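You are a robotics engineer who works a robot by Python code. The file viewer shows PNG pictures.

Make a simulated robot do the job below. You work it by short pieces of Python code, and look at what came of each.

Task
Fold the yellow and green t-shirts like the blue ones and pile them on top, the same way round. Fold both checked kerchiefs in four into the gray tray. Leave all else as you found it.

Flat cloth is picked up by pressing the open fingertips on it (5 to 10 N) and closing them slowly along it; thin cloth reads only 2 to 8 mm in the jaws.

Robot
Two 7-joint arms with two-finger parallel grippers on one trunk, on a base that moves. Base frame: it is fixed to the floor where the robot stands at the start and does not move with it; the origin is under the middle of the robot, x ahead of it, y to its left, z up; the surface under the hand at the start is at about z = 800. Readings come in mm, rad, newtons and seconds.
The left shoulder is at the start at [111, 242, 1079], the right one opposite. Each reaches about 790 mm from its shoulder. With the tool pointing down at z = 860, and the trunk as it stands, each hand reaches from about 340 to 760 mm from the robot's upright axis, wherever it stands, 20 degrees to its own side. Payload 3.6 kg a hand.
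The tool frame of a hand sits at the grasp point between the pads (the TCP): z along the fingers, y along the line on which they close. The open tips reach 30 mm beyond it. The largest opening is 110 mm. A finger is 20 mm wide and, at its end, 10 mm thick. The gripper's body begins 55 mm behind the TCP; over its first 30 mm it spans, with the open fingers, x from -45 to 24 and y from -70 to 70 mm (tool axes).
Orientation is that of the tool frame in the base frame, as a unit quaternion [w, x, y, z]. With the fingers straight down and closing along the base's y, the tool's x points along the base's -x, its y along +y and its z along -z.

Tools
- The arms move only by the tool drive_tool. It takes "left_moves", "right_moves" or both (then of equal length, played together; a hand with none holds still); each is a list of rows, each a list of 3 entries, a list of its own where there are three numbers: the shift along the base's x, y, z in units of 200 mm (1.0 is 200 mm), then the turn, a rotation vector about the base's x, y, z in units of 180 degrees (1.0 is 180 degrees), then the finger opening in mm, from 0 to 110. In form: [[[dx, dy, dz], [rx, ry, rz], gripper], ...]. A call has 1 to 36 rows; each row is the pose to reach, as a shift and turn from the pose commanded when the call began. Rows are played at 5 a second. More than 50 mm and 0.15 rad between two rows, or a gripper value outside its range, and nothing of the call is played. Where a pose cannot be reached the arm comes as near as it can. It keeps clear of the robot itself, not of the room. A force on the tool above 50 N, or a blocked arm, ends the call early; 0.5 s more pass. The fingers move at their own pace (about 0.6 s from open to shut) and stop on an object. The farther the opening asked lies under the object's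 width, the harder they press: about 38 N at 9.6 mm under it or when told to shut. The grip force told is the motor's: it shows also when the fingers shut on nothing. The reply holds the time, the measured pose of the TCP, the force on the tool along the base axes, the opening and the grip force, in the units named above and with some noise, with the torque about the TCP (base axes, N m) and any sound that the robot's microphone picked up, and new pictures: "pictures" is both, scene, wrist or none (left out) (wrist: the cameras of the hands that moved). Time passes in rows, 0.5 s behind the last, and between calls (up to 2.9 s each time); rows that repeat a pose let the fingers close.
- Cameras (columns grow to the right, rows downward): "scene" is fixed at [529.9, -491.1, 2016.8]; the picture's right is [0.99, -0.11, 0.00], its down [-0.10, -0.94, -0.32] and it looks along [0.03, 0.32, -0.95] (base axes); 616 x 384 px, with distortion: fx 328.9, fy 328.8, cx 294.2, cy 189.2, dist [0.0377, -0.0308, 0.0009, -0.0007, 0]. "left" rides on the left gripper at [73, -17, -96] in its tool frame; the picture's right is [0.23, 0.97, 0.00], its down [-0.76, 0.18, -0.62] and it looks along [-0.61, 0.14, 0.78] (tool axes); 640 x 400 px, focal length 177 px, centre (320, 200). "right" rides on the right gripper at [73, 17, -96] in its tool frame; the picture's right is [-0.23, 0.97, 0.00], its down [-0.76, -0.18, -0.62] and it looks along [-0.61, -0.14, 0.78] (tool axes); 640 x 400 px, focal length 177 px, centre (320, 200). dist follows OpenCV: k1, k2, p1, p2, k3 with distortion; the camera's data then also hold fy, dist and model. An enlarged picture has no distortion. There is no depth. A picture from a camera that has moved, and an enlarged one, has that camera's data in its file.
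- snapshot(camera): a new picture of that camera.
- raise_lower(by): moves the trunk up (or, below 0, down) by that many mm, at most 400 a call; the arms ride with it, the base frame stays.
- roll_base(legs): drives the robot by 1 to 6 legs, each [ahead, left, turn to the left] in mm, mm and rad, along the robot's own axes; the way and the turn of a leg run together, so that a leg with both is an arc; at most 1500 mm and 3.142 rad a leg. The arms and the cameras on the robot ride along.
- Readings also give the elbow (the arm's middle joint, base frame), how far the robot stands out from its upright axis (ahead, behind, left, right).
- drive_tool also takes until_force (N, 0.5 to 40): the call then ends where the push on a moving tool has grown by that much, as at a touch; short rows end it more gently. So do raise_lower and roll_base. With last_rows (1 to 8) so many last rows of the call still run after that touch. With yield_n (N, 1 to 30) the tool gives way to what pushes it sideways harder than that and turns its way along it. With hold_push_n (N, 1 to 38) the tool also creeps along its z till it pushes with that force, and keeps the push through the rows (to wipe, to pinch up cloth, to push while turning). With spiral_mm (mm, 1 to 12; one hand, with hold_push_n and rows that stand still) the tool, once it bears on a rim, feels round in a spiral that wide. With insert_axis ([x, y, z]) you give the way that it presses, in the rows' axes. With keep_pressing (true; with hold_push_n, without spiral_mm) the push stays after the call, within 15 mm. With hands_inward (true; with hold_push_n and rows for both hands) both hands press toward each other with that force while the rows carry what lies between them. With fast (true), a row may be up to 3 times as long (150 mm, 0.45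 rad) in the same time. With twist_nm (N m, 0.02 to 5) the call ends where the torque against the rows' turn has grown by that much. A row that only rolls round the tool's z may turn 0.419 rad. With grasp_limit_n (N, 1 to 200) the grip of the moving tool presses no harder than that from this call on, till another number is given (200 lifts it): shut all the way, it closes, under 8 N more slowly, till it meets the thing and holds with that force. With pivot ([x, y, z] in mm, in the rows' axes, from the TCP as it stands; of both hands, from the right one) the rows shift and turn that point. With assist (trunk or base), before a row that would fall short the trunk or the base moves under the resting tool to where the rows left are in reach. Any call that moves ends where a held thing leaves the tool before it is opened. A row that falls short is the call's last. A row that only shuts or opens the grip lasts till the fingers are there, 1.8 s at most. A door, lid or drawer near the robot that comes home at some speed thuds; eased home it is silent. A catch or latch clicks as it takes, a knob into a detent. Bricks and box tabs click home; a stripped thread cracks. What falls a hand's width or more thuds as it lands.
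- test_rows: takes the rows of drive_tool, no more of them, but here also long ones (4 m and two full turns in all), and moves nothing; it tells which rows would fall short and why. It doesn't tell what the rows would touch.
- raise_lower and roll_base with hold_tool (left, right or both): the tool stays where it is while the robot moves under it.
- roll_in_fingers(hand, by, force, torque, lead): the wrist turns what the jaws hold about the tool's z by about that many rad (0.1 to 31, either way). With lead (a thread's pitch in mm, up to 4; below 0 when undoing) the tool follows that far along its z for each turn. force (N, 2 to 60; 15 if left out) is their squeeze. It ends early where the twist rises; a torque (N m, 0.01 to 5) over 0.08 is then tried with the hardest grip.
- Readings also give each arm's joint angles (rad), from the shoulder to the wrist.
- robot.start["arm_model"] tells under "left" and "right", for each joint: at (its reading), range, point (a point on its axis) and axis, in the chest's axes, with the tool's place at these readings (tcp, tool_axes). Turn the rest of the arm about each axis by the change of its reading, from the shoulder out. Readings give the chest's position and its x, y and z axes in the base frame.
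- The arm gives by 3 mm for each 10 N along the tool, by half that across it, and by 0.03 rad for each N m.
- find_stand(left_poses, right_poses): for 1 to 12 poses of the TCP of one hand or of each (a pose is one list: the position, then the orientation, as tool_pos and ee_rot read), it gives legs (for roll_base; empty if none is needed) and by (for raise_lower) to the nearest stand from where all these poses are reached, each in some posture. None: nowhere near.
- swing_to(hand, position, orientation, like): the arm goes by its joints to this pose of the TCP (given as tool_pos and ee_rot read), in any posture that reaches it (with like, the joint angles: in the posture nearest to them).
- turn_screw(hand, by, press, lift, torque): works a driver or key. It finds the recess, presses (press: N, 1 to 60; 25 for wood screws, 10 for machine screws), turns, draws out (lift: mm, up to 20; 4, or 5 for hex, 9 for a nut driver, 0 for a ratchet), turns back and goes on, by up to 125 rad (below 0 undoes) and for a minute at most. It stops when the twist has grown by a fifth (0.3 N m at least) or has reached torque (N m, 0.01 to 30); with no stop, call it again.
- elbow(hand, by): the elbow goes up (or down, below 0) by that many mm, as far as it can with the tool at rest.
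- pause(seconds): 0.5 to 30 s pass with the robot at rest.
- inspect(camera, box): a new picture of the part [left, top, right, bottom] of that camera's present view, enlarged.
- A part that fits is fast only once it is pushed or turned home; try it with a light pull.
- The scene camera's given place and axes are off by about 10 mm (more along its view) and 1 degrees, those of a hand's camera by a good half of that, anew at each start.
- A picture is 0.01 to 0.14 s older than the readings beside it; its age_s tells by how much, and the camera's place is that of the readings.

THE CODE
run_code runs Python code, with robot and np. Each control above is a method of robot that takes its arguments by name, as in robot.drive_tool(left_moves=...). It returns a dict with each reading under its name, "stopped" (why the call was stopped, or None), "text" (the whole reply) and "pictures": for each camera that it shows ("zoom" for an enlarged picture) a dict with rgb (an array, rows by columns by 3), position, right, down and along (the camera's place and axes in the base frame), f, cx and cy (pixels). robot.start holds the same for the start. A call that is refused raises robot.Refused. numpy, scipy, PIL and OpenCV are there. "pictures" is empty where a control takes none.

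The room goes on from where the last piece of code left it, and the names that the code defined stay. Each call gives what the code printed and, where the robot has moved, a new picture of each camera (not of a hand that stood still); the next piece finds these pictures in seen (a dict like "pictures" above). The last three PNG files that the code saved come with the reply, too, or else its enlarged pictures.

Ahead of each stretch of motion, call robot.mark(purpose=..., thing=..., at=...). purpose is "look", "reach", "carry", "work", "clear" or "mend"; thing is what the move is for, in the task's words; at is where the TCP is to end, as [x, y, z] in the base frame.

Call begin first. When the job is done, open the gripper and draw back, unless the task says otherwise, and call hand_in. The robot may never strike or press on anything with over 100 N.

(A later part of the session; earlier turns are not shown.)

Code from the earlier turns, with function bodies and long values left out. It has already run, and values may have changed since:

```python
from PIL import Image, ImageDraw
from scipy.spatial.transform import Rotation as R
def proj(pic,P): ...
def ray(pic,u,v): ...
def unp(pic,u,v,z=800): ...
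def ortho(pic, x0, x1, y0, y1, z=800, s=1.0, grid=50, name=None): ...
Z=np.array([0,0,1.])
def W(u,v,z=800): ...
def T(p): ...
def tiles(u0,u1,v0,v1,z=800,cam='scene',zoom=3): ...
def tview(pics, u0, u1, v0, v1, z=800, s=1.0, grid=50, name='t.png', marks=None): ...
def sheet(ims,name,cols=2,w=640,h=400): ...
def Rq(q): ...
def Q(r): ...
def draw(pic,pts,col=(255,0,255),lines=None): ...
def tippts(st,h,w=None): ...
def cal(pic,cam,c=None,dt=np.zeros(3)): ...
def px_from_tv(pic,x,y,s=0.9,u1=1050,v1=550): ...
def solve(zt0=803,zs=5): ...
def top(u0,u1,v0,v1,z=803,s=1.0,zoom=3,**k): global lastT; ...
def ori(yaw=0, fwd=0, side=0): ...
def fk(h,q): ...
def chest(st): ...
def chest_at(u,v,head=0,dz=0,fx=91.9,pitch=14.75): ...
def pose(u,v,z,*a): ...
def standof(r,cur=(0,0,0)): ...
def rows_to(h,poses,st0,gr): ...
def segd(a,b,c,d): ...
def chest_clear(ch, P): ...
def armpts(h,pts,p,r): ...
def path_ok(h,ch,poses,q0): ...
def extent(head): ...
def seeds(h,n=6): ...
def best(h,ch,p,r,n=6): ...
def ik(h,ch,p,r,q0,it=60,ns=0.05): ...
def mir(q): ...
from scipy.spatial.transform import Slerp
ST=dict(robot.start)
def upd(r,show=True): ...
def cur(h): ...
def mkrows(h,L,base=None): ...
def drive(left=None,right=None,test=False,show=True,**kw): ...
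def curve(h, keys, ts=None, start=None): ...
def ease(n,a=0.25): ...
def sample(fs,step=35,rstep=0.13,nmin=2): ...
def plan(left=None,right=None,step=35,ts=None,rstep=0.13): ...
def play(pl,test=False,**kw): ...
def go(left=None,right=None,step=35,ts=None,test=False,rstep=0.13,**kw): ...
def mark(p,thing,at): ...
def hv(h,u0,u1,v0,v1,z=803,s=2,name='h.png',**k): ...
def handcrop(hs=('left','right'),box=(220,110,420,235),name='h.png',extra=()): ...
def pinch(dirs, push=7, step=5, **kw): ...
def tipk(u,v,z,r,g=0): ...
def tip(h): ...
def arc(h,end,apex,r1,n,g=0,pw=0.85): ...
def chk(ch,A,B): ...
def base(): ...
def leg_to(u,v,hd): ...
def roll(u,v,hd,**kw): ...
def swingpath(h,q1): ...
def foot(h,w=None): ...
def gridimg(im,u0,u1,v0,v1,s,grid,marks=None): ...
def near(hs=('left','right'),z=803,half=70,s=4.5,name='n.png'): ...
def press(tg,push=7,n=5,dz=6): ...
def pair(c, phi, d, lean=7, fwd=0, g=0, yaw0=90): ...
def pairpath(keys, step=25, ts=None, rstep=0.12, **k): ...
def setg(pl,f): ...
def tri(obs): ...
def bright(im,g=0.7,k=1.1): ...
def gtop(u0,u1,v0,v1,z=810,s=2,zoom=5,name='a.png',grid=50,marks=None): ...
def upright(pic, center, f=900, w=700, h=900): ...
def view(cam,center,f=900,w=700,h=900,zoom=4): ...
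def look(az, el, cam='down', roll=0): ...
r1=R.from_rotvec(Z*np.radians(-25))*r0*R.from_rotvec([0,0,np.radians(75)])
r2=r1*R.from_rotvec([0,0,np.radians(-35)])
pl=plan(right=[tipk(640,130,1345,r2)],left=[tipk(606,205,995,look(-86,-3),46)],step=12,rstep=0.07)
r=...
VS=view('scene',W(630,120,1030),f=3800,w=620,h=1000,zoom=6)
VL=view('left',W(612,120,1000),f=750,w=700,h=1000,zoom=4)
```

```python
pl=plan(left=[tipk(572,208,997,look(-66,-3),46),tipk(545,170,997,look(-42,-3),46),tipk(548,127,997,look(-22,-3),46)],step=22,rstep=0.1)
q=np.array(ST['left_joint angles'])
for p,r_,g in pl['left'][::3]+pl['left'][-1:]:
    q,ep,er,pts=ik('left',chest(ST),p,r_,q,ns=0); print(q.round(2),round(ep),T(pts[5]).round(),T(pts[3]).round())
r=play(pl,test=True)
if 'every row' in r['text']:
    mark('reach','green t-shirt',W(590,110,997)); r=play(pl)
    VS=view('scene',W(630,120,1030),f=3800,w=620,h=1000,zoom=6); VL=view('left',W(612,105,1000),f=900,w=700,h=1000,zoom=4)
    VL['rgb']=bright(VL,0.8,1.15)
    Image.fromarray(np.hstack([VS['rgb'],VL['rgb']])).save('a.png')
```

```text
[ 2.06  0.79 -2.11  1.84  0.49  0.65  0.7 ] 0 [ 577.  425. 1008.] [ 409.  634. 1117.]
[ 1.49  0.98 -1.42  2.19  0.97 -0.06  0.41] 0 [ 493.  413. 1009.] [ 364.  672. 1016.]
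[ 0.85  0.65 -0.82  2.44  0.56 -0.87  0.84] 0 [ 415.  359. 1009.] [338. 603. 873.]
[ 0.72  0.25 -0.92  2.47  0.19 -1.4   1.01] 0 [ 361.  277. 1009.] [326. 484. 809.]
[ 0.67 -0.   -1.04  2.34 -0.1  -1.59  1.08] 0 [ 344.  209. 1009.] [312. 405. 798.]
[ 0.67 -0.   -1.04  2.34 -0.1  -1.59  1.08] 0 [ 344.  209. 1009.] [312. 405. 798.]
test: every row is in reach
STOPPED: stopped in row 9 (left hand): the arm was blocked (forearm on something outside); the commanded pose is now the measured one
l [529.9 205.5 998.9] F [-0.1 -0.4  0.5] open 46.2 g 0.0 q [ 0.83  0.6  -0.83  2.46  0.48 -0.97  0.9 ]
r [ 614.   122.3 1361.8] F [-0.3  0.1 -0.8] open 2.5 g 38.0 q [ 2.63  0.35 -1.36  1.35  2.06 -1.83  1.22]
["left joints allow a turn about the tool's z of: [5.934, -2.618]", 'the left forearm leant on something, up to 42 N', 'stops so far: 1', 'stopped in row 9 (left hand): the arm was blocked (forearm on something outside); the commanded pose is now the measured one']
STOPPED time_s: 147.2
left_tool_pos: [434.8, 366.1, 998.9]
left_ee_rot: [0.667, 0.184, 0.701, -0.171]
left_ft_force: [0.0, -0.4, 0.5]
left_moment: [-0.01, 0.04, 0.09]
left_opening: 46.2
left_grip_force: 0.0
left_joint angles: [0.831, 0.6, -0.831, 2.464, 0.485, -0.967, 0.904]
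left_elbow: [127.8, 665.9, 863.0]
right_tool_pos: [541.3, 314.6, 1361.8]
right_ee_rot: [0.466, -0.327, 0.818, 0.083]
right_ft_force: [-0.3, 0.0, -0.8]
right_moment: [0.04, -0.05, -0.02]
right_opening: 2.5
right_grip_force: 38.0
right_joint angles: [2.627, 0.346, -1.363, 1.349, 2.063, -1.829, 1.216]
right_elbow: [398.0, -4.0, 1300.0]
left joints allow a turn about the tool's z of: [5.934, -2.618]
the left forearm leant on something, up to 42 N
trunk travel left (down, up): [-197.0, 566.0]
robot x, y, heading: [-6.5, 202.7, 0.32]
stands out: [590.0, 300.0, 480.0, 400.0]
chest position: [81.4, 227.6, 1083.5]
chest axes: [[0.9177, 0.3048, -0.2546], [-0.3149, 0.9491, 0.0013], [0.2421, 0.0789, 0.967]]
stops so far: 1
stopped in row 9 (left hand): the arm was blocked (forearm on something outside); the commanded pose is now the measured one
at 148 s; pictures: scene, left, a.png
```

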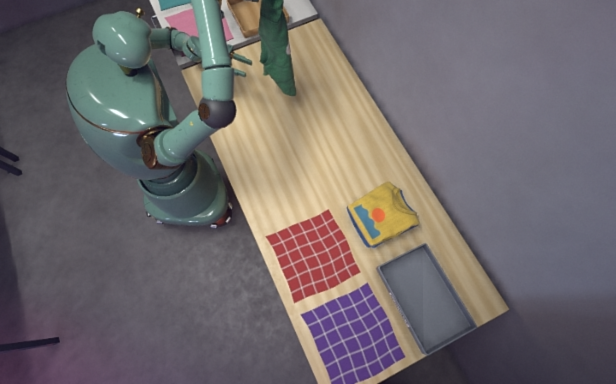

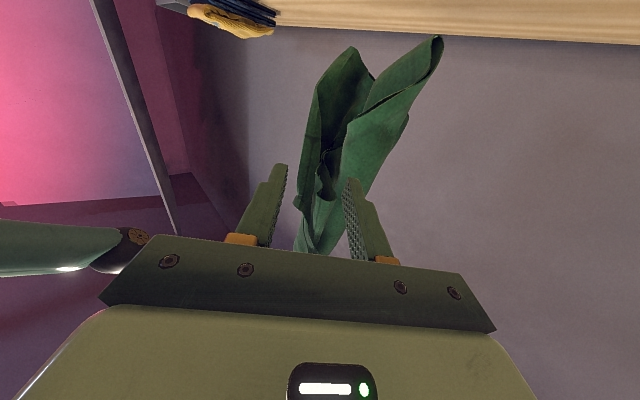

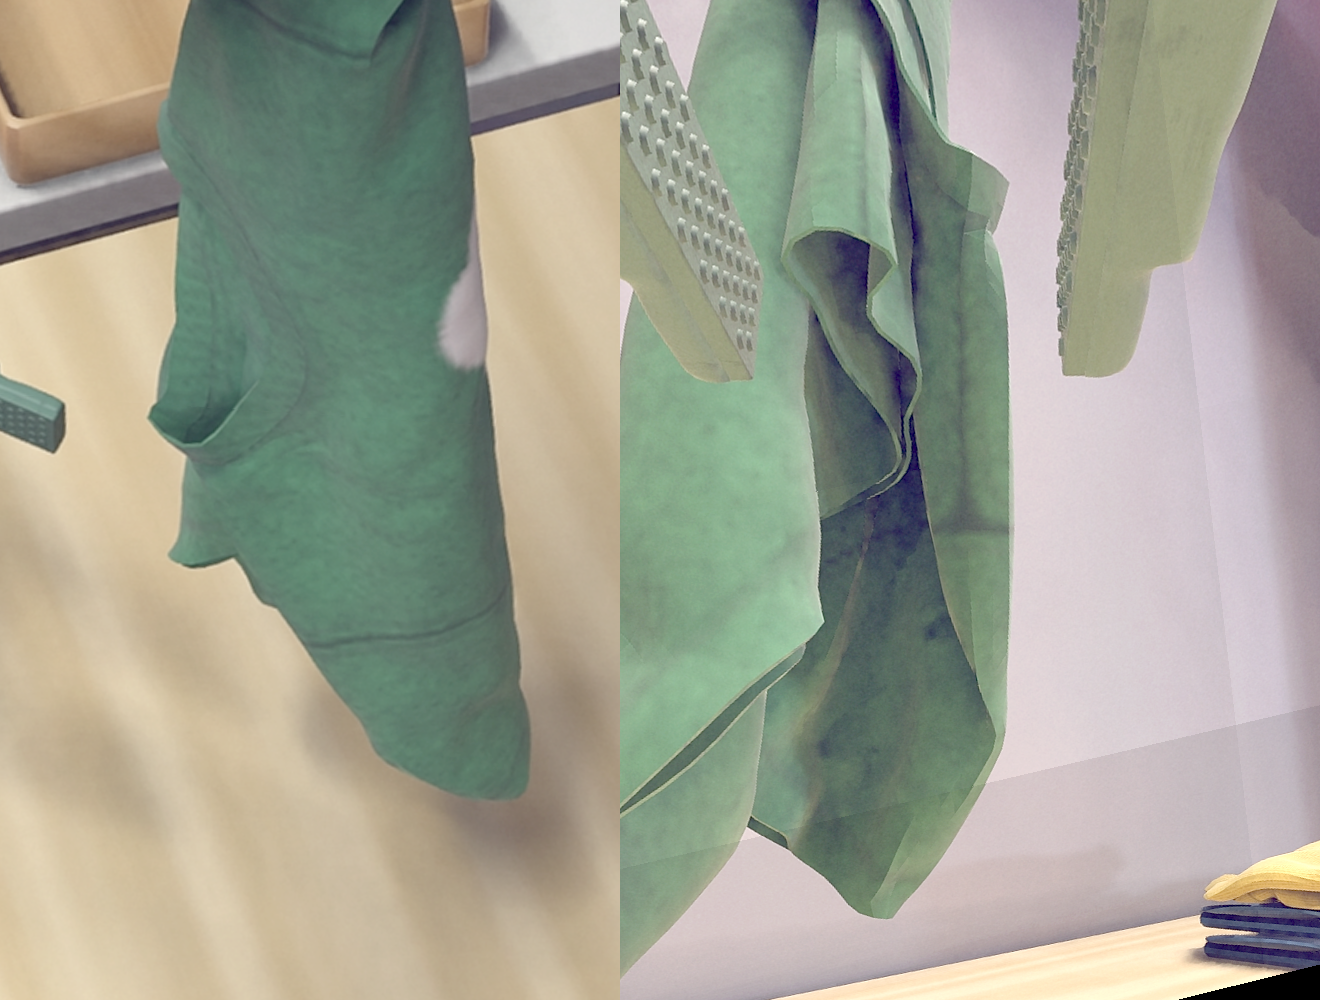

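```python
print('sil',tri([(VS,(310,646)),(VL,(385,533))]))
print('sil',tri([(VS,(310,646)),(VL,(348,528))]))
print('collar',tri([(VS,(150,415)),(VL,(350,150))]))
for px in((348,528),(310,520),(392,533),(345,300),(292,450),(200,620)):
    d=ray(VL,*px); print(px,[T(VL['position']+d*t).round() for t in(200,230,250,270)])
mark('mend','green t-shirt',cur('left')[0])
r=upd(robot.elbow(hand='left',by=220)); print(T(ST['left_elbow']))
def elbows(pl):
    out={}
    for h,L in pl.items():
        q=np.array(ST[h+'_joint angles']); E=[]
        for p,r_,g in L:
            q,ep,er,pts=ik(h,chest(ST),p,r_,q,ns=0); E.append(T(pts[3]))
        E=np.array(E); out[h]=E[:,2].min(); print(h,'lowest elbow',E[E[:,2].argmin()].round(),'end q',q.round(2))
    return min(out.values())
def safe(pl,zmin=960):
    r=play(pl,test=True); e=elbows(pl); return 'every row' in r['text'] and e>zmin
```

```text
sil (array([617.139,  86.279, 996.093]), [array([-0.4,  1.8]), array([-1.7, -1.3])])
sil (array([620.443,  92.674, 994.003]), [array([  2.1, -11.5]), array([11.1,  8.7])])
collar (array([ 581.029,  137.025, 1074.93 ]), [array([0.1, 0.4]), array([-0.3, -0.5])])
(348, 528) [array([589., 130., 983.]), array([609., 109., 991.]), array([622.,  95., 996.]), array([ 636.,   82., 1002.])]
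(310, 520) [array([594., 136., 984.]), array([615., 116., 993.]), array([629., 103., 998.]), array([ 643.,   90., 1004.])]
(392, 533) [array([582., 123., 981.]), array([601., 101., 990.]), array([613.,  87., 995.]), array([ 626.,   72., 1000.])]
(345, 300) [array([ 575.,  144., 1028.]), array([ 594.,  126., 1043.]), array([ 606.,  113., 1054.]), array([ 618.,  101., 1064.])]
(292, 450) [array([593., 143., 999.]), array([ 614.,  124., 1010.]), array([ 628.,  111., 1017.]), array([ 642.,   99., 1024.])]
(200, 620) [array([613., 151., 962.]), array([637., 133., 968.]), array([653., 122., 971.]), array([669., 110., 974.])]
l [530.6 206.3 997.9] F [ 0.  -0.5  0.3] open 46.2 g 0.0 q [ 1.89  0.76 -1.94  2.47 -0.07 -1.06  2.11]
r [ 615.5  124.2 1362. ] F [ 0.   0.1 -1.1] open 2.5 g 38.4 q [ 2.63  0.35 -1.36  1.35  2.06 -1.83  1.22]
['the left forearm leant on something, up to 17 N', 'stops so far: 1']
[ 418.533  626.296 1084.   ]
at 150 s; pictures: scene
```

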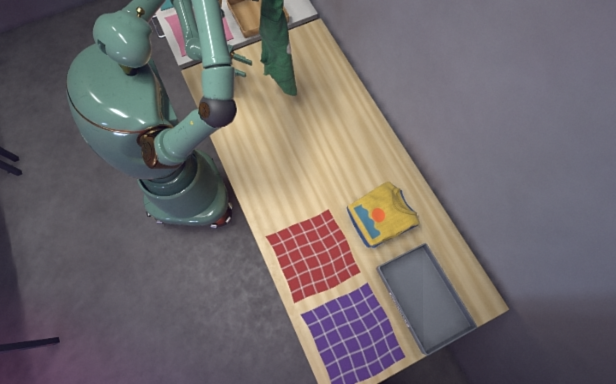

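```python
oG=look(-45,-3)
pl=plan(left=[tipk(585,132,996,oG,38),tipk(629,88,994,oG,38)],step=13)
if safe(pl):
    mark('reach','green t-shirt',pl['left'][-1][0]); r=play(pl); print(T(ST['left_elbow']))
    VS=view('scene',W(620,100,1000),f=6000,w=620,h=900,zoom=6); VL=view('left',W(620,97,995),f=900,w=700,h=900,zoom=4)
    VL['rgb']=bright(VL,0.8,1.15)
    Image.fromarray(np.hstack([VS['rgb'],VL['rgb']])).save('a.png')
```

```text
test: every row is in reach
left lowest elbow [ 456.  567. 1080.] end q [ 1.87  0.39 -1.86  2.05  0.04 -1.05  2.14]
l [608.3 110.4 995. ] F [-0.2 -0.3  0.2] open 38.5 g 0.1 q [ 1.85  0.4  -1.85  2.05  0.04 -1.03  2.13]
r [ 615.6  124.  1361.7] F [-0.1  0.1 -0.8] open 2.5 g 38.0 q [ 2.63  0.35 -1.36  1.35  2.06 -1.83  1.22]
["left joints allow a turn about the tool's z of: [6.109, -2.793]", 'stops so far: 1']
[ 471.539  525.492 1079.1  ]
at 155 s; pictures: scene, left, a.png
```

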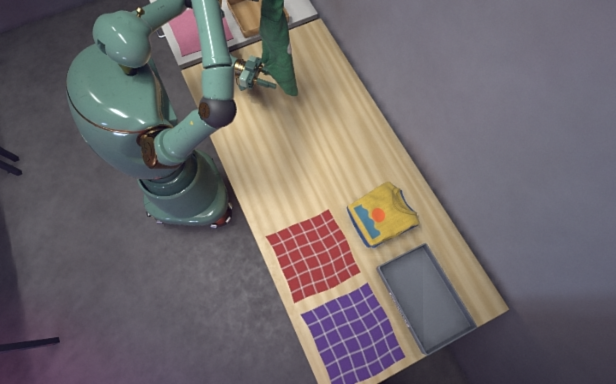

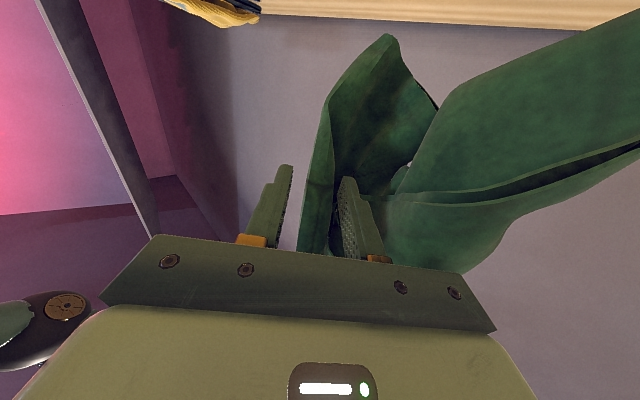

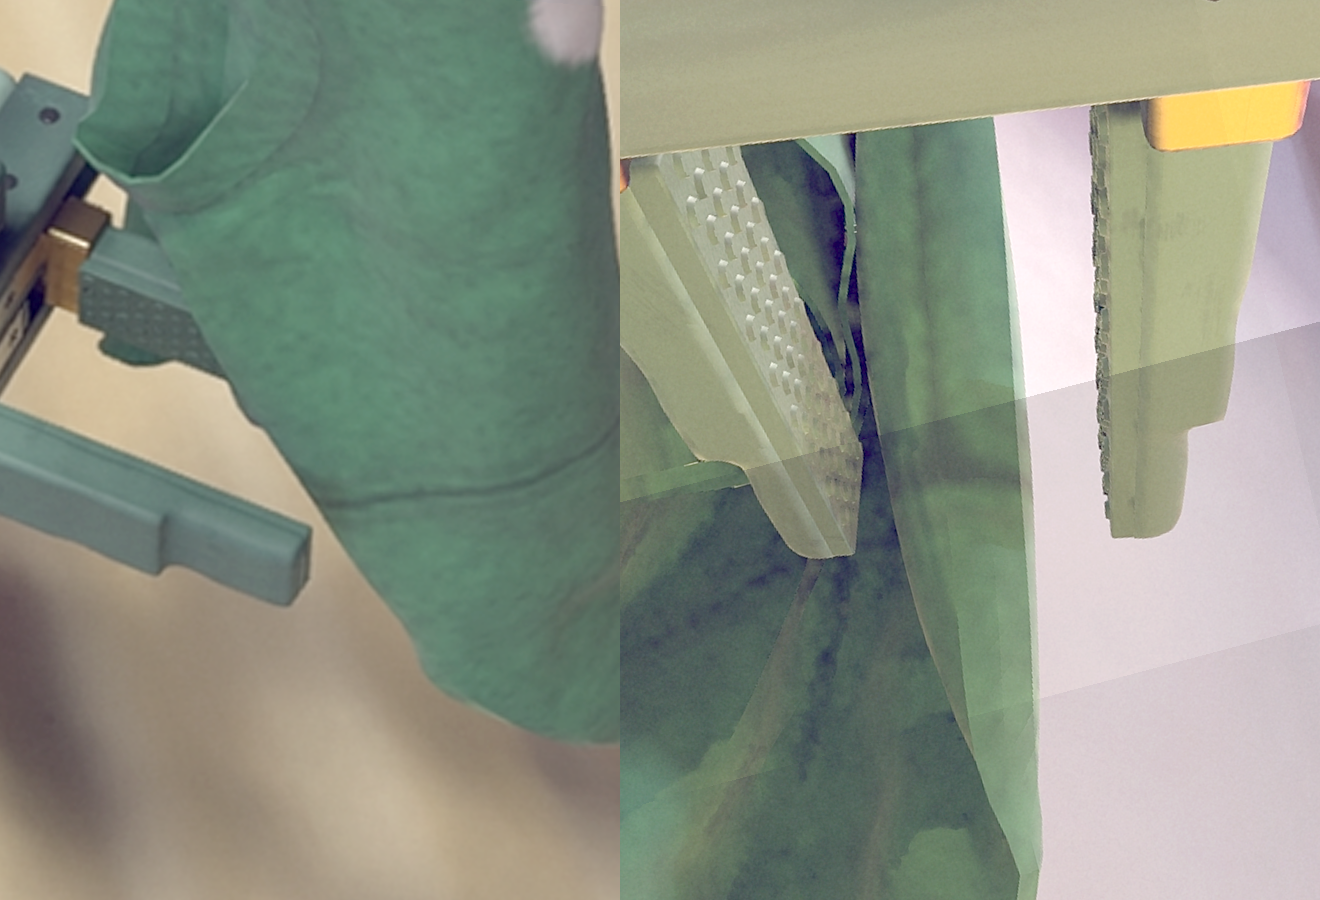

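```python
t=tip('left'); tg=t+np.array([4,-2,0])
r=drive(left=[tipk(*tg,oG,g) for g in(28,16,6,0,0)])
VL=view('left',W(620,97,995),f=900,w=700,h=900,zoom=4); VS=view('scene',W(620,100,1000),f=6000,w=620,h=900,zoom=6)
Image.fromarray(np.hstack([VS['rgb'],bright(VL,0.8,1.15)])).save('a.png')
```

```text
l [611.7 107.7 995.8] F [-0.3 -0.4  0.5] open 2.2 g 38.2 q [ 1.87  0.39 -1.86  2.04  0.05 -1.04  2.13]
r [ 615.6  124.  1361.7] F [ 0.   0.1 -0.9] open 2.5 g 37.9 q [ 2.63  0.35 -1.36  1.35  2.06 -1.83  1.22]
["left joints allow a turn about the tool's z of: [6.109, -2.793]", 'stops so far: 1']
at 157 s; pictures: scene, left, a.png
```

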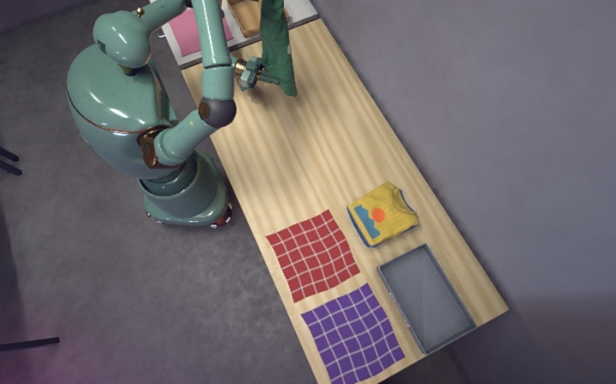

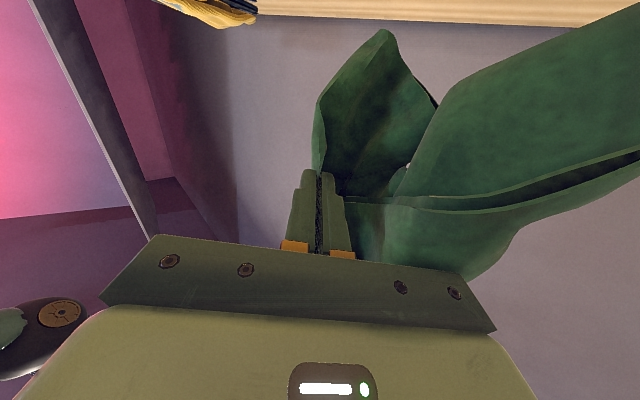

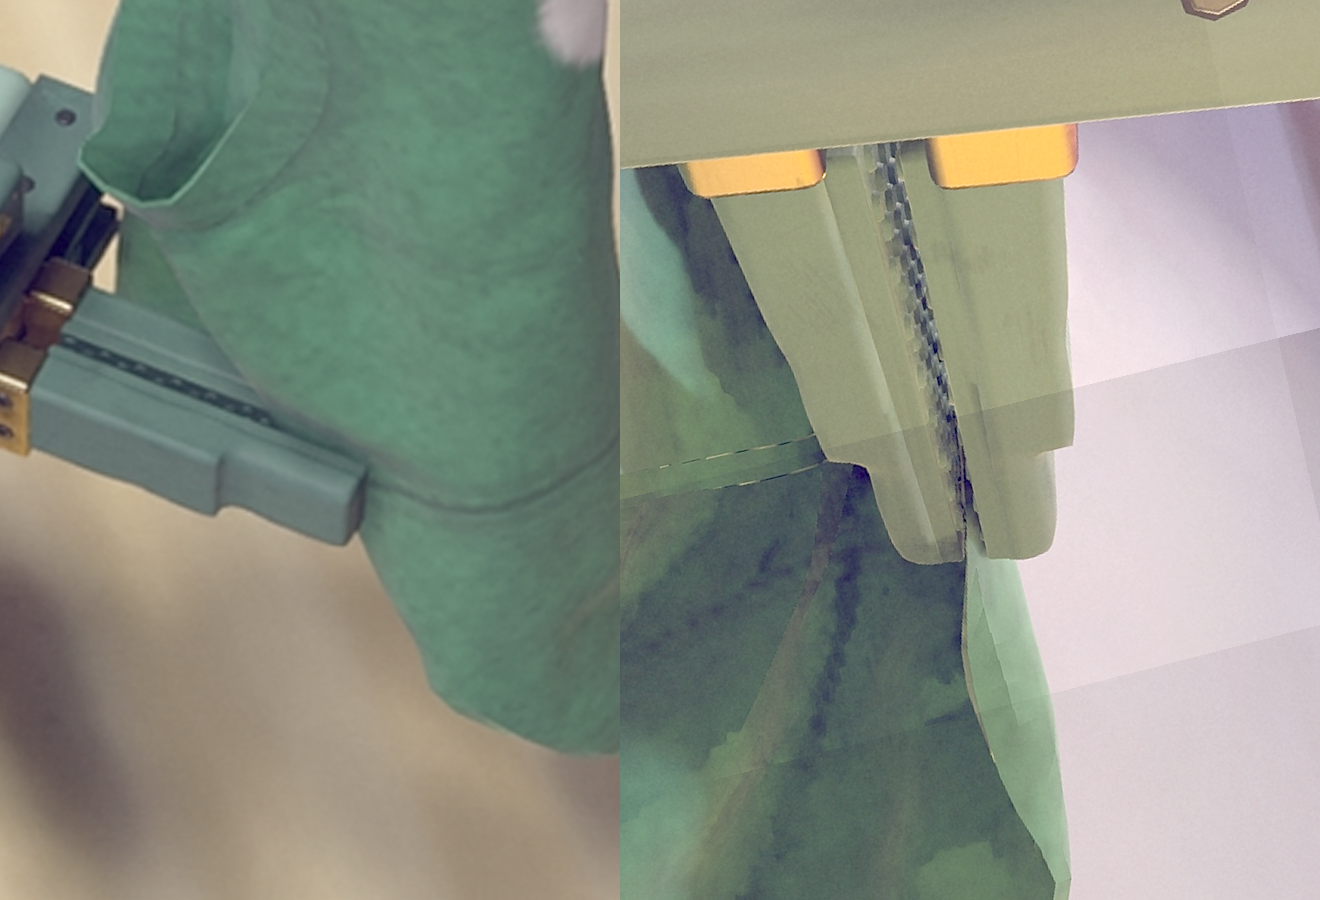

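```python
print(tip('left'),tip('right'),np.degrees((look(70,-20)*cur('right')[1].inv()).magnitude()))
pl=plan(left=[tipk(610,165,1060,Slerp([0,1],R.concatenate([oG,ori(-90,45,-15)]))(.45)),tipk(590,200,1200,ori(-90,45,-15))],
        right=[tipk(610,-20,1310,Slerp([0,1],R.concatenate([cur('right')[1],ori(90,40,30)]))(.5)),tipk(585,-125,1170,ori(90,40,30))],ts=[.5,1],step=25)
print([round(np.linalg.norm((a[0]+a[1].apply([0,0,30]))-(b[0]+b[1].apply([0,0,30])))) for a,b in zip(pl['left'],pl['right'])])
if safe(pl):
    mark('work','green t-shirt',pl['left'][-1][0]); r=play(pl)
    VS=view('scene',W(590,50,1030),f=2000,w=900,h=900,zoom=5); Image.fromarray(VS['rgb']).save('a.png')
```

```text
[632.901  86.569 994.064] [ 639.917  129.644 1345.133] 54.17853199535922
[351, 347, 341, 335, 329, 324, 319, 315, 312, 310, 306, 302, 298, 297, 299, 305, 313, 321, 326]
test: every row is in reach
left lowest elbow [ 472.  524. 1091.] end q [ 2.94  0.36 -1.95  1.81  2.19 -1.21  0.2 ]
right lowest elbow [ 274. -344. 1114.] end q [ 2.    1.28 -0.95  1.86  2.37 -1.71 -0.35]
l [ 568.8  207.  1220. ] F [-0.1 -0.3 -0.3] open 2.2 g 37.6 q [ 2.86  0.39 -1.85  1.81  2.15 -1.31  0.26]
r [ 566.7 -137.6 1189.5] F [ 0.   0.1 -0.5] open 2.5 g 37.9 q [ 2.    1.28 -0.95  1.87  2.37 -1.7  -0.34]
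["left joints allow a turn about the tool's z of: [4.014, -2.793]", "right joints allow a turn about the tool's z of: [3.491, -3.316]", 'stops so far: 1']
at 162 s; pictures: scene, right, left, a.png
```

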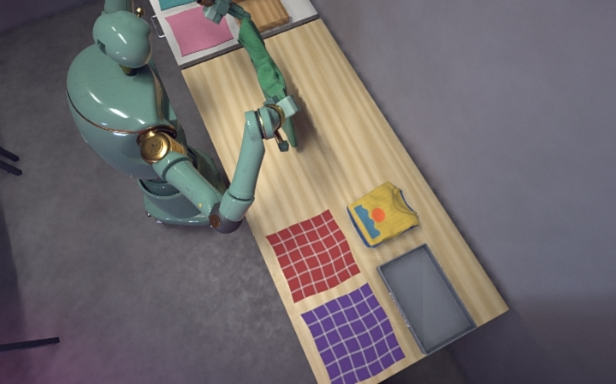

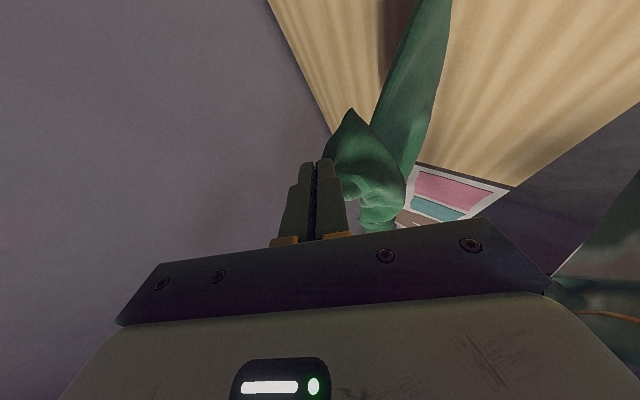

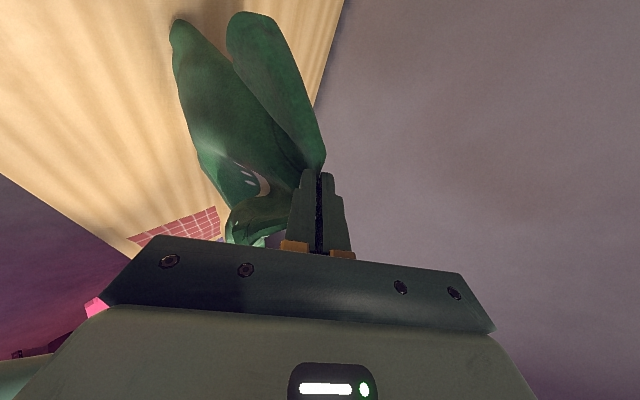

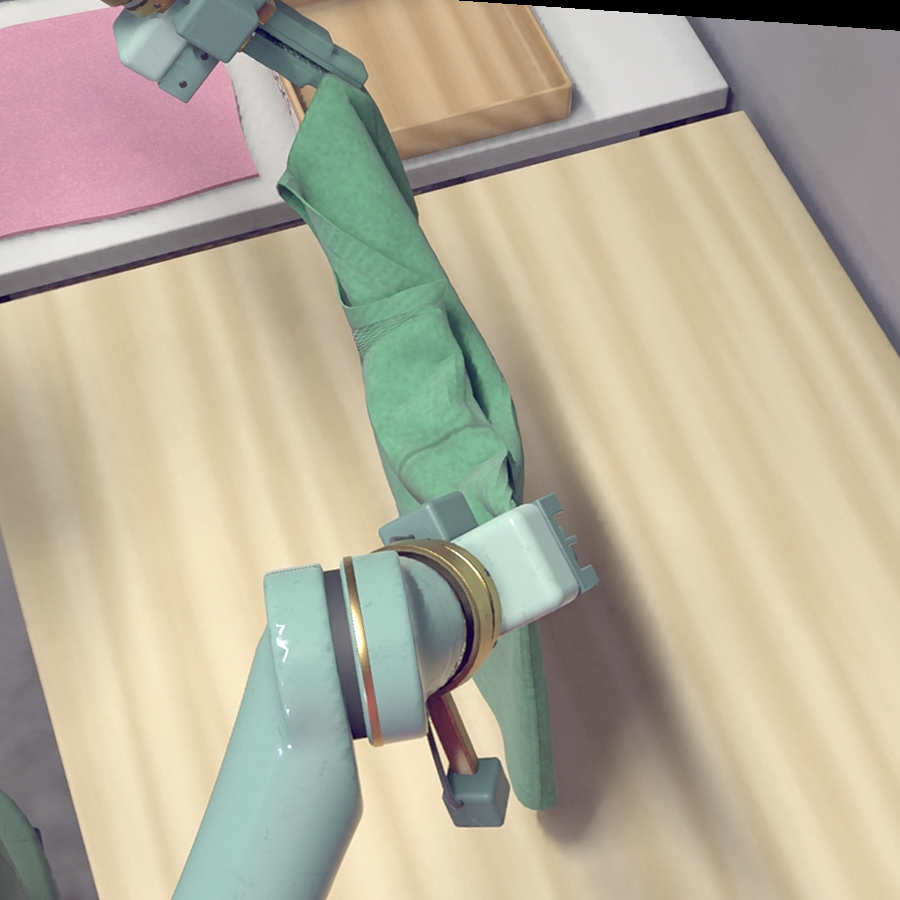

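```python
oLh=ori(-90,52,-22); oRp=look(50,-18)
a=plan(left=[tipk(610,170,1340,oLh)],right=[tipk(600,-50,1080,look(55,-35)),tipk(600,55,1020,look(55,-25))],step=25)
print([round(np.linalg.norm((p[0]+p[1].apply([0,0,30]))-(q_[0]+q_[1].apply([0,0,30])))) for p,q_ in zip(a['left'],a['right'])])
f=curve('right',[tipk(597,52,1020,look(55,-25),25),tipk(570,15,1035,look(52,-22),42),tipk(535,-5,1075,oRp,42)],ts=[.3,.65,1],start=a['right'][-1])
b={'right':sample([f],20)[0]}; b['left']=[a['left'][-1]]*len(b['right'])
pl={h:a[h]+b[h] for h in a}
if safe(pl,930):
    mark('work','green t-shirt',a['left'][-1][0]); r=play(a)
    mark('reach','green t-shirt',W(580,110,1080)); r=play({'right':b['right']})
```

```text
[325, 324, 322, 320, 318, 315, 313, 311, 310, 309, 310, 311, 314, 317, 319, 322, 327, 332, 337, 340]
test: every row is in reach
left lowest elbow [ 335.  523. 1332.] end q [ 2.89  0.26 -1.73  1.35  2.26 -1.4   0.05]
right lowest elbow [ 309. -331. 1056.] end q [ 1.6   1.56 -1.07  2.42  1.91 -0.57  0.15]
l [ 587.6  179.7 1356.4] F [-0.3 -0.1 -0.7] open 2.2 g 37.3 q [ 2.7   0.26 -1.44  1.35  2.12 -1.66  0.18]
r [ 584.1   32.1 1031.9] F [-0.3 -0.1  0.1] open 2.5 g 38.4 q [ 1.56  1.18 -1.14  2.21  1.72 -0.75  0.26]
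["left joints allow a turn about the tool's z of: [3.665, -2.967]", "right joints allow a turn about the tool's z of: [2.793, -3.316]", 'stops so far: 1']
l [ 587.3  179.8 1356.5] F [-0.3 -0.3 -0.6] open 2.2 g 38.1 q [ 2.7   0.26 -1.44  1.35  2.12 -1.66  0.18]
r [ 516.8  -26.3 1084.7] F [ 0.2 -0.1  0. ] open 43.0 g 0.1 q [ 1.55  1.56 -1.01  2.42  1.92 -0.58  0.16]
["right joints allow a turn about the tool's z of: [2.793, -3.142]", 'stops so far: 1']
at 172 s; pictures: scene, right, left
```

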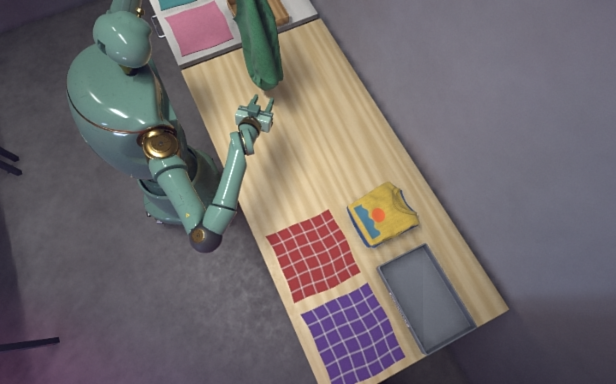

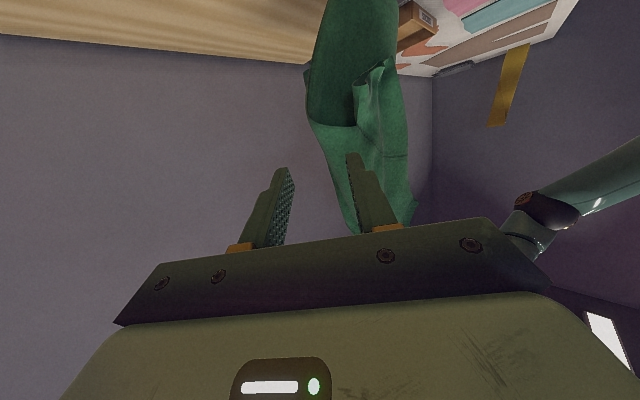

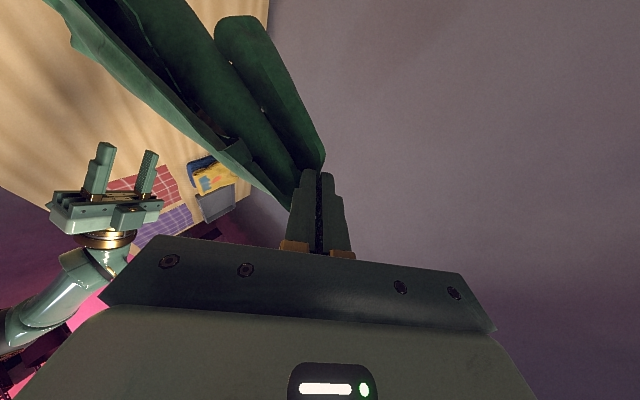

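```python
VS=view('scene',W(600,150,1050),f=3400,w=560,h=1000,zoom=6); VR=view('right',W(600,150,1060),f=1000,w=560,h=1000,zoom=5); VL=view('left',W(590,160,1100),f=1100,w=560,h=1000,zoom=4)
Image.fromarray(np.hstack([VS['rgb'],bright(VR,0.8,1.15),bright(VL,0.7,1.2)])).save('a.png')
```

```text
at 175 s; pictures: a.png
```

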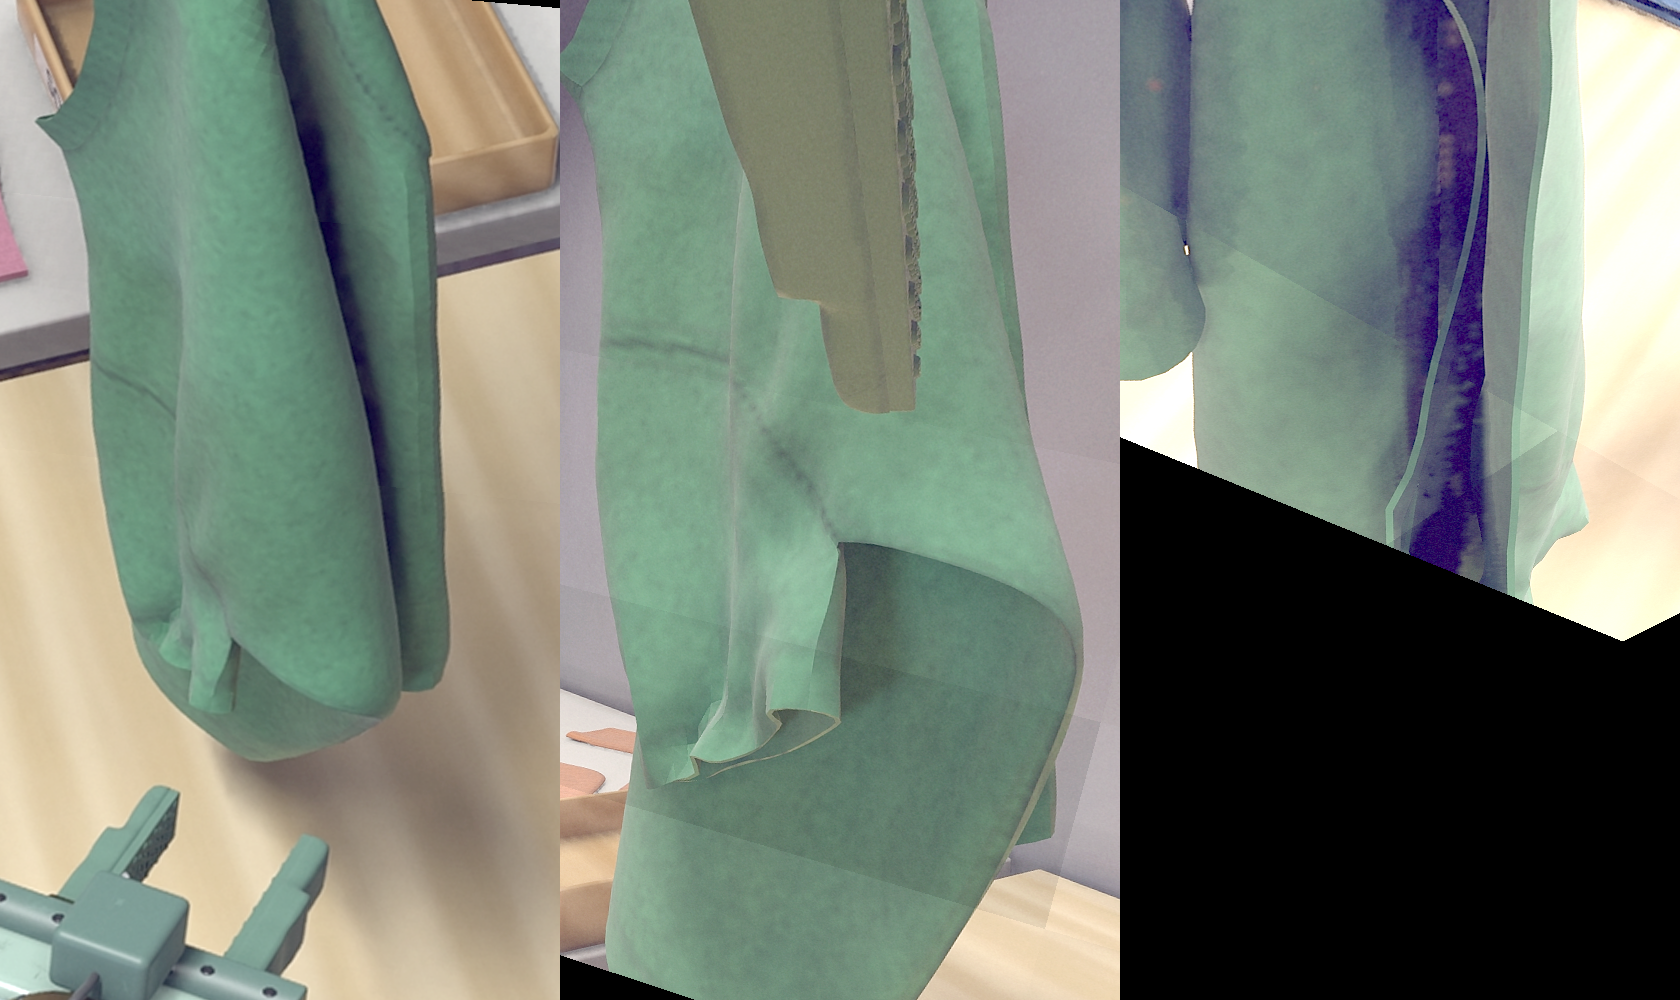

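```python
print('S',tri([(VS,(92,365)),(VR,(42,342))]))
print('arm',tri([(VS,(176,414)),(VR,(168,358))]))
print('collar',tri([(VS,(62,148)),(VR,(20,85))]))
print('armpit',tri([(VS,(231,637)),(VR,(279,543))]))
print('tip',tri([(VS,(160,660)),(VR,(90,788))]))
print(T(VR['position']),tip('left'))
```

```text
S (array([ 539.576,  186.129, 1106.867]), [array([-1.6, -0.1]), array([2. , 0.3])])
arm (array([ 564.824,  158.168, 1100.735]), [array([4. , 0.8]), array([-5. , -0.9])])
collar (array([ 539.55 ,  209.189, 1193.765]), [array([-0.5, -0. ]), array([0.5, 0.1])])
armpit (array([ 563.761,   96.079, 1047.182]), [array([-0.5, -0.2]), array([0.8, 0.2])])
tip (array([544.236, 145.547, 982.53 ]), [array([-15. ,  -2.8]), array([22.5,  2.3])])
[ 433.234  -98.555 1047.565] [ 610.381  170.199 1339.904]
at 175 s; pictures: none, as the robot has not moved
```

```python
oL2=R.from_rotvec(Z*np.radians(15))*oLh*R.from_rotvec([0,0,np.radians(-78)])
pl=plan(left=[tipk(620,170,1340,oL2)],right=[tipk(548,0,1106,look(58,-10),42)],step=14,rstep=0.08)
if safe(pl,930):
    mark('reach','green t-shirt',W(590,80,1107)); r=play(pl)
```

```text
test: every row is in reach
left lowest elbow [ 369.  481. 1318.] end q [ 2.92  0.12 -1.78  1.24  2.26 -1.58  1.68]
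right lowest elbow [ 214. -362. 1079.] end q [ 1.51  1.5  -0.99  2.28  2.4  -0.52 -0.4 ]
l [ 595.8  173.7 1356.7] F [-0.1 -0.4 -0.3] open 2.2 g 37.8 q [ 2.73  0.13 -1.47  1.25  2.09 -1.85  1.81]
r [ 532.2  -25.8 1110.8] F [-0.1 -0.2  0.4] open 43.0 g 0.0 q [ 1.51  1.51 -0.99  2.29  2.41 -0.52 -0.42]
["left joints allow a turn about the tool's z of: [5.236, -1.222]", "right joints allow a turn about the tool's z of: [3.491, -2.618]", 'stops so far: 1']
at 180 s; pictures: scene, right, left
```

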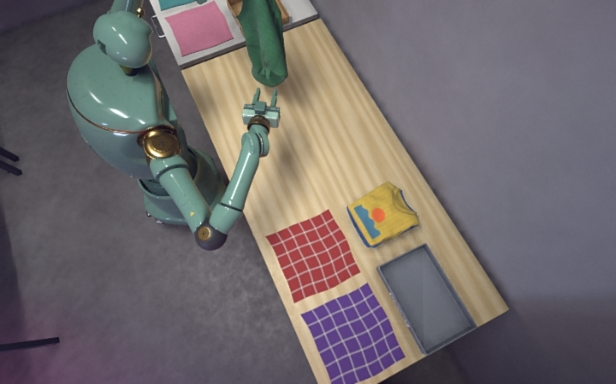

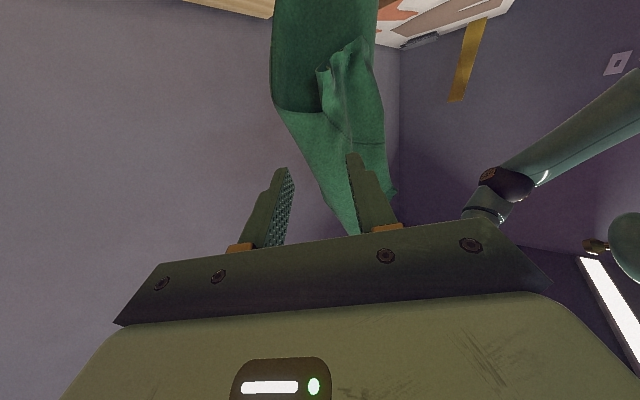

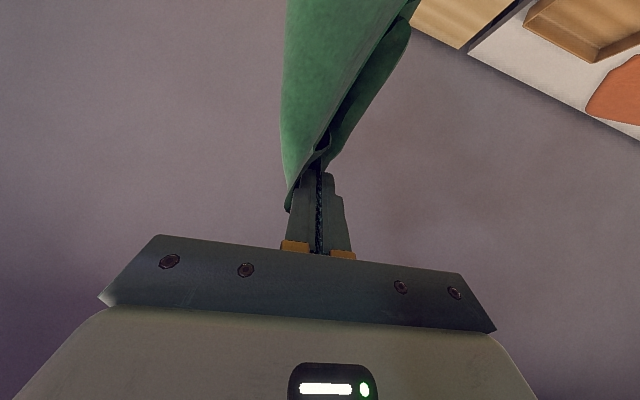

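```python
VS=view('scene',W(610,120,1090),f=3400,w=620,h=1000,zoom=6); VR=view('right',W(610,110,1090),f=900,w=700,h=1000,zoom=5)
Image.fromarray(np.hstack([VS['rgb'],bright(VR,0.8,1.15)])).save('a.png')
```

```text
at 180 s; pictures: a.png
```

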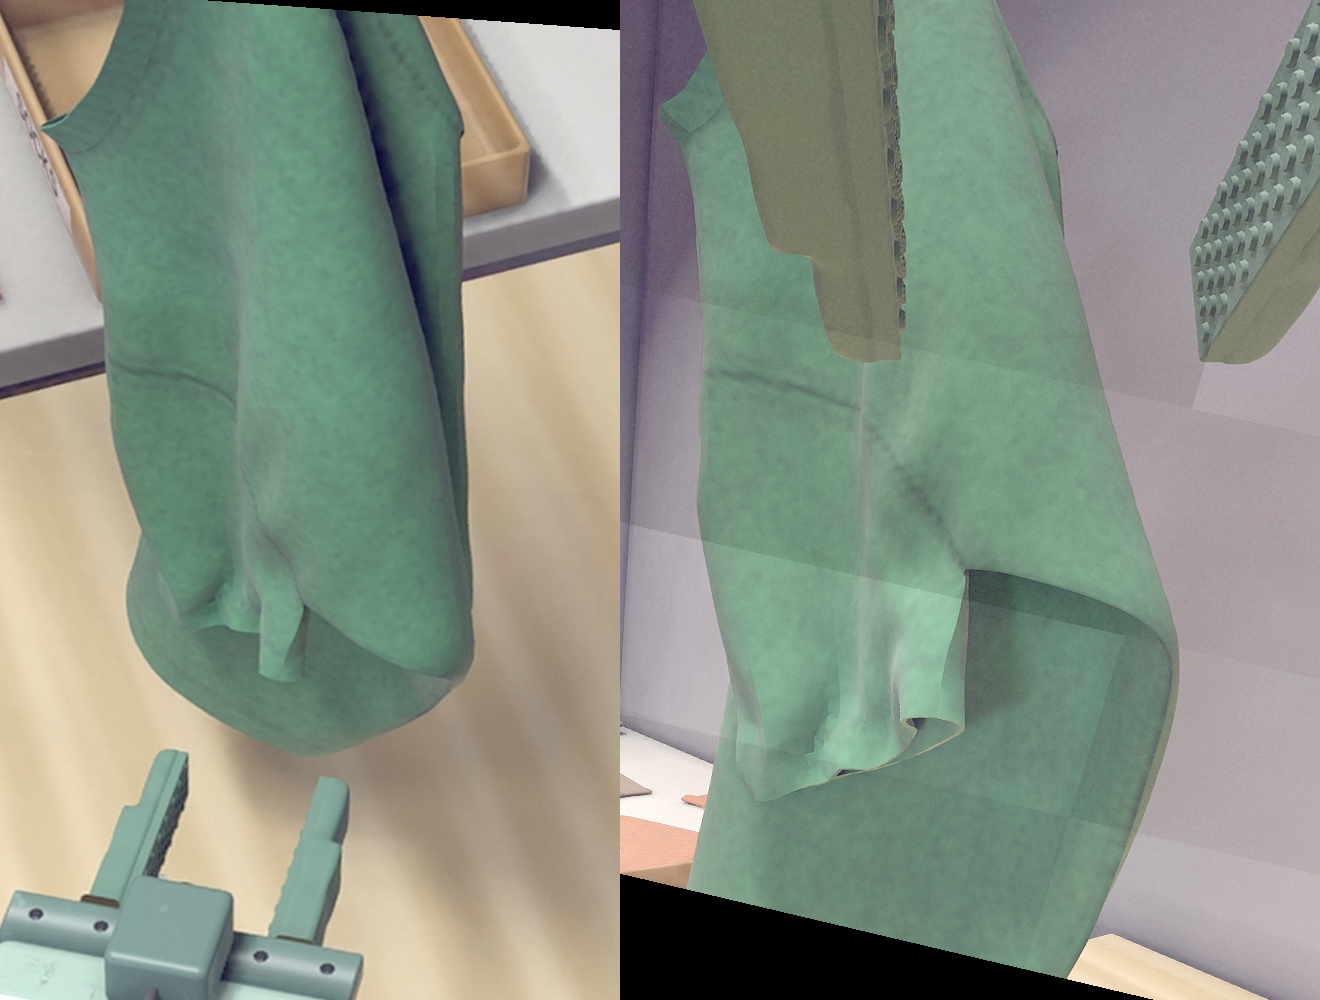

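```python
print('S',tri([(VS,(108,368)),(VR,(85,371))]))
print('arm',tri([(VS,(236,402)),(VR,(240,410))]))
print('collar',tri([(VS,(66,153)),(VR,(60,140))]))
print('armpit',tri([(VS,(304,605)),(VR,(347,570))]))
for o_ in(oLh,oL2): print([T(o_.apply(e)).round(2) for e in np.eye(3)])
for yaw,rl,tp in((45,0,(640,260,1335)),(45,-20,(640,260,1335)),(35,-20,(650,240,1335)),(30,-30,(660,220,1335))):
    o_=R.from_rotvec(Z*np.radians(yaw))*oL2*R.from_rotvec([0,0,np.radians(rl)])
    pl=plan(left=[tipk(*tp,o_)],step=14,rstep=0.08); print(yaw,rl); safe(pl)
```

```text
S (array([ 550.305,  167.696, 1132.106]), [array([-2., -0.]), array([2.4, 0.3])])
arm (array([ 591.971,  146.276, 1121.209]), [array([1.5, 0.3]), array([-1.7, -0.3])])
collar (array([ 546.2  ,  190.222, 1217.187]), [array([-2.6,  0.1]), array([2.7, 0.5])])
armpit (array([ 597.278,   91.844, 1068.602]), [array([-1.5, -0.5]), array([2.2, 0.4])])
[array([ 0.16,  0.93, -0.32]), array([0.62, 0.16, 0.77]), array([ 0.77, -0.32, -0.55])]
[array([-0.56, -0.11, -0.82]), array([ 0.03,  0.99, -0.16]), array([ 0.83, -0.12, -0.55])]
45 0
test: every row is in reach
left lowest elbow [ 364.  440. 1327.] end q [ 2.85 -0.13 -1.91  0.86  2.44 -2.31  2.35]
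45 -20
test: every row is in reach
left lowest elbow [ 364.  441. 1326.] end q [ 2.87 -0.14 -1.97  0.86  2.47 -2.26  2.67]
35 -20
test: every row is in reach
left lowest elbow [ 365.  441. 1326.] end q [ 2.84 -0.08 -1.85  0.93  2.33 -2.13  2.53]
30 -30
test: every row is in reach
left lowest elbow [ 365.  441. 1326.] end q [ 2.82 -0.1  -1.82  0.88  2.27 -2.05  2.6 ]
at 180 s; pictures: scene
```

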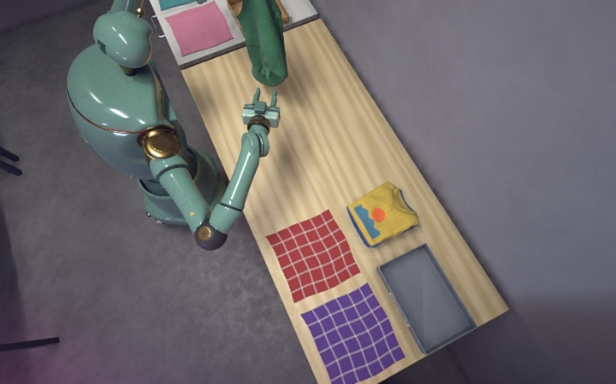

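```python
oL3=R.from_rotvec(Z*np.radians(50))*oL2*R.from_rotvec([0,0,np.radians(-10)])
pl=plan(left=[tipk(672,252,1325,oL3)],right=[tipk(562,128,1118,look(42,-10),42)],step=14,rstep=0.08)
if safe(pl,930):
    mark('reach','green t-shirt',W(620,190,1118)); r=play(pl)
```

```text
test: every row is in reach
left lowest elbow [ 363.  304. 1293.] end q [ 2.71 -0.33 -1.94  0.44  2.36 -2.34  2.41]
right lowest elbow [ 329. -321. 1066.] end q [ 1.82  0.97 -1.21  2.48  0.99 -1.04  1.4 ]
l [ 652.9  234.6 1341.4] F [-0.3 -0.6 -0.8] open 2.2 g 38.2 q [ 2.68 -0.33 -1.81  0.42  2.26 -2.4   2.44]
r [ 540.5  108.9 1124.2] F [ 0.3 -0.   0. ] open 43.0 g 0.0 q [ 1.73  0.95 -1.1   2.49  1.03 -1.09  1.37]
["left joints allow a turn about the tool's z of: [5.585, -0.524]", "right joints allow a turn about the tool's z of: [1.92, -5.411]", 'stops so far: 1']
at 184 s; pictures: scene, right, left
```

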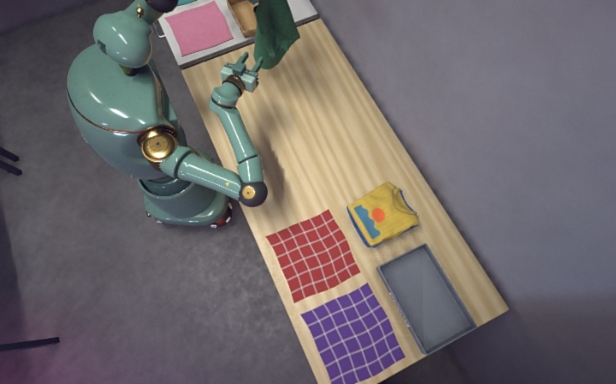

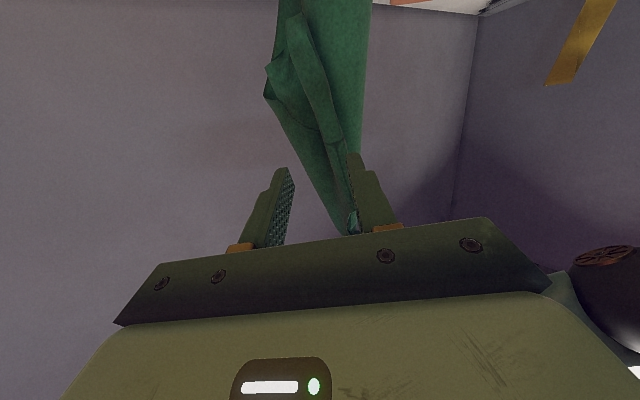

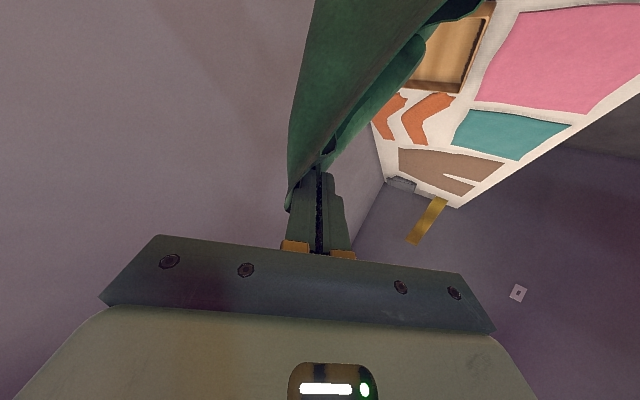

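```python
VS=view('scene',W(640,205,1090),f=3600,w=620,h=1000,zoom=6); VR=view('right',W(635,200,1100),f=800,w=700,h=1000,zoom=5)
Image.fromarray(np.hstack([VS['rgb'],bright(VR,0.8,1.15)])).save('a.png')
```

```text
at 185 s; pictures: a.png
```

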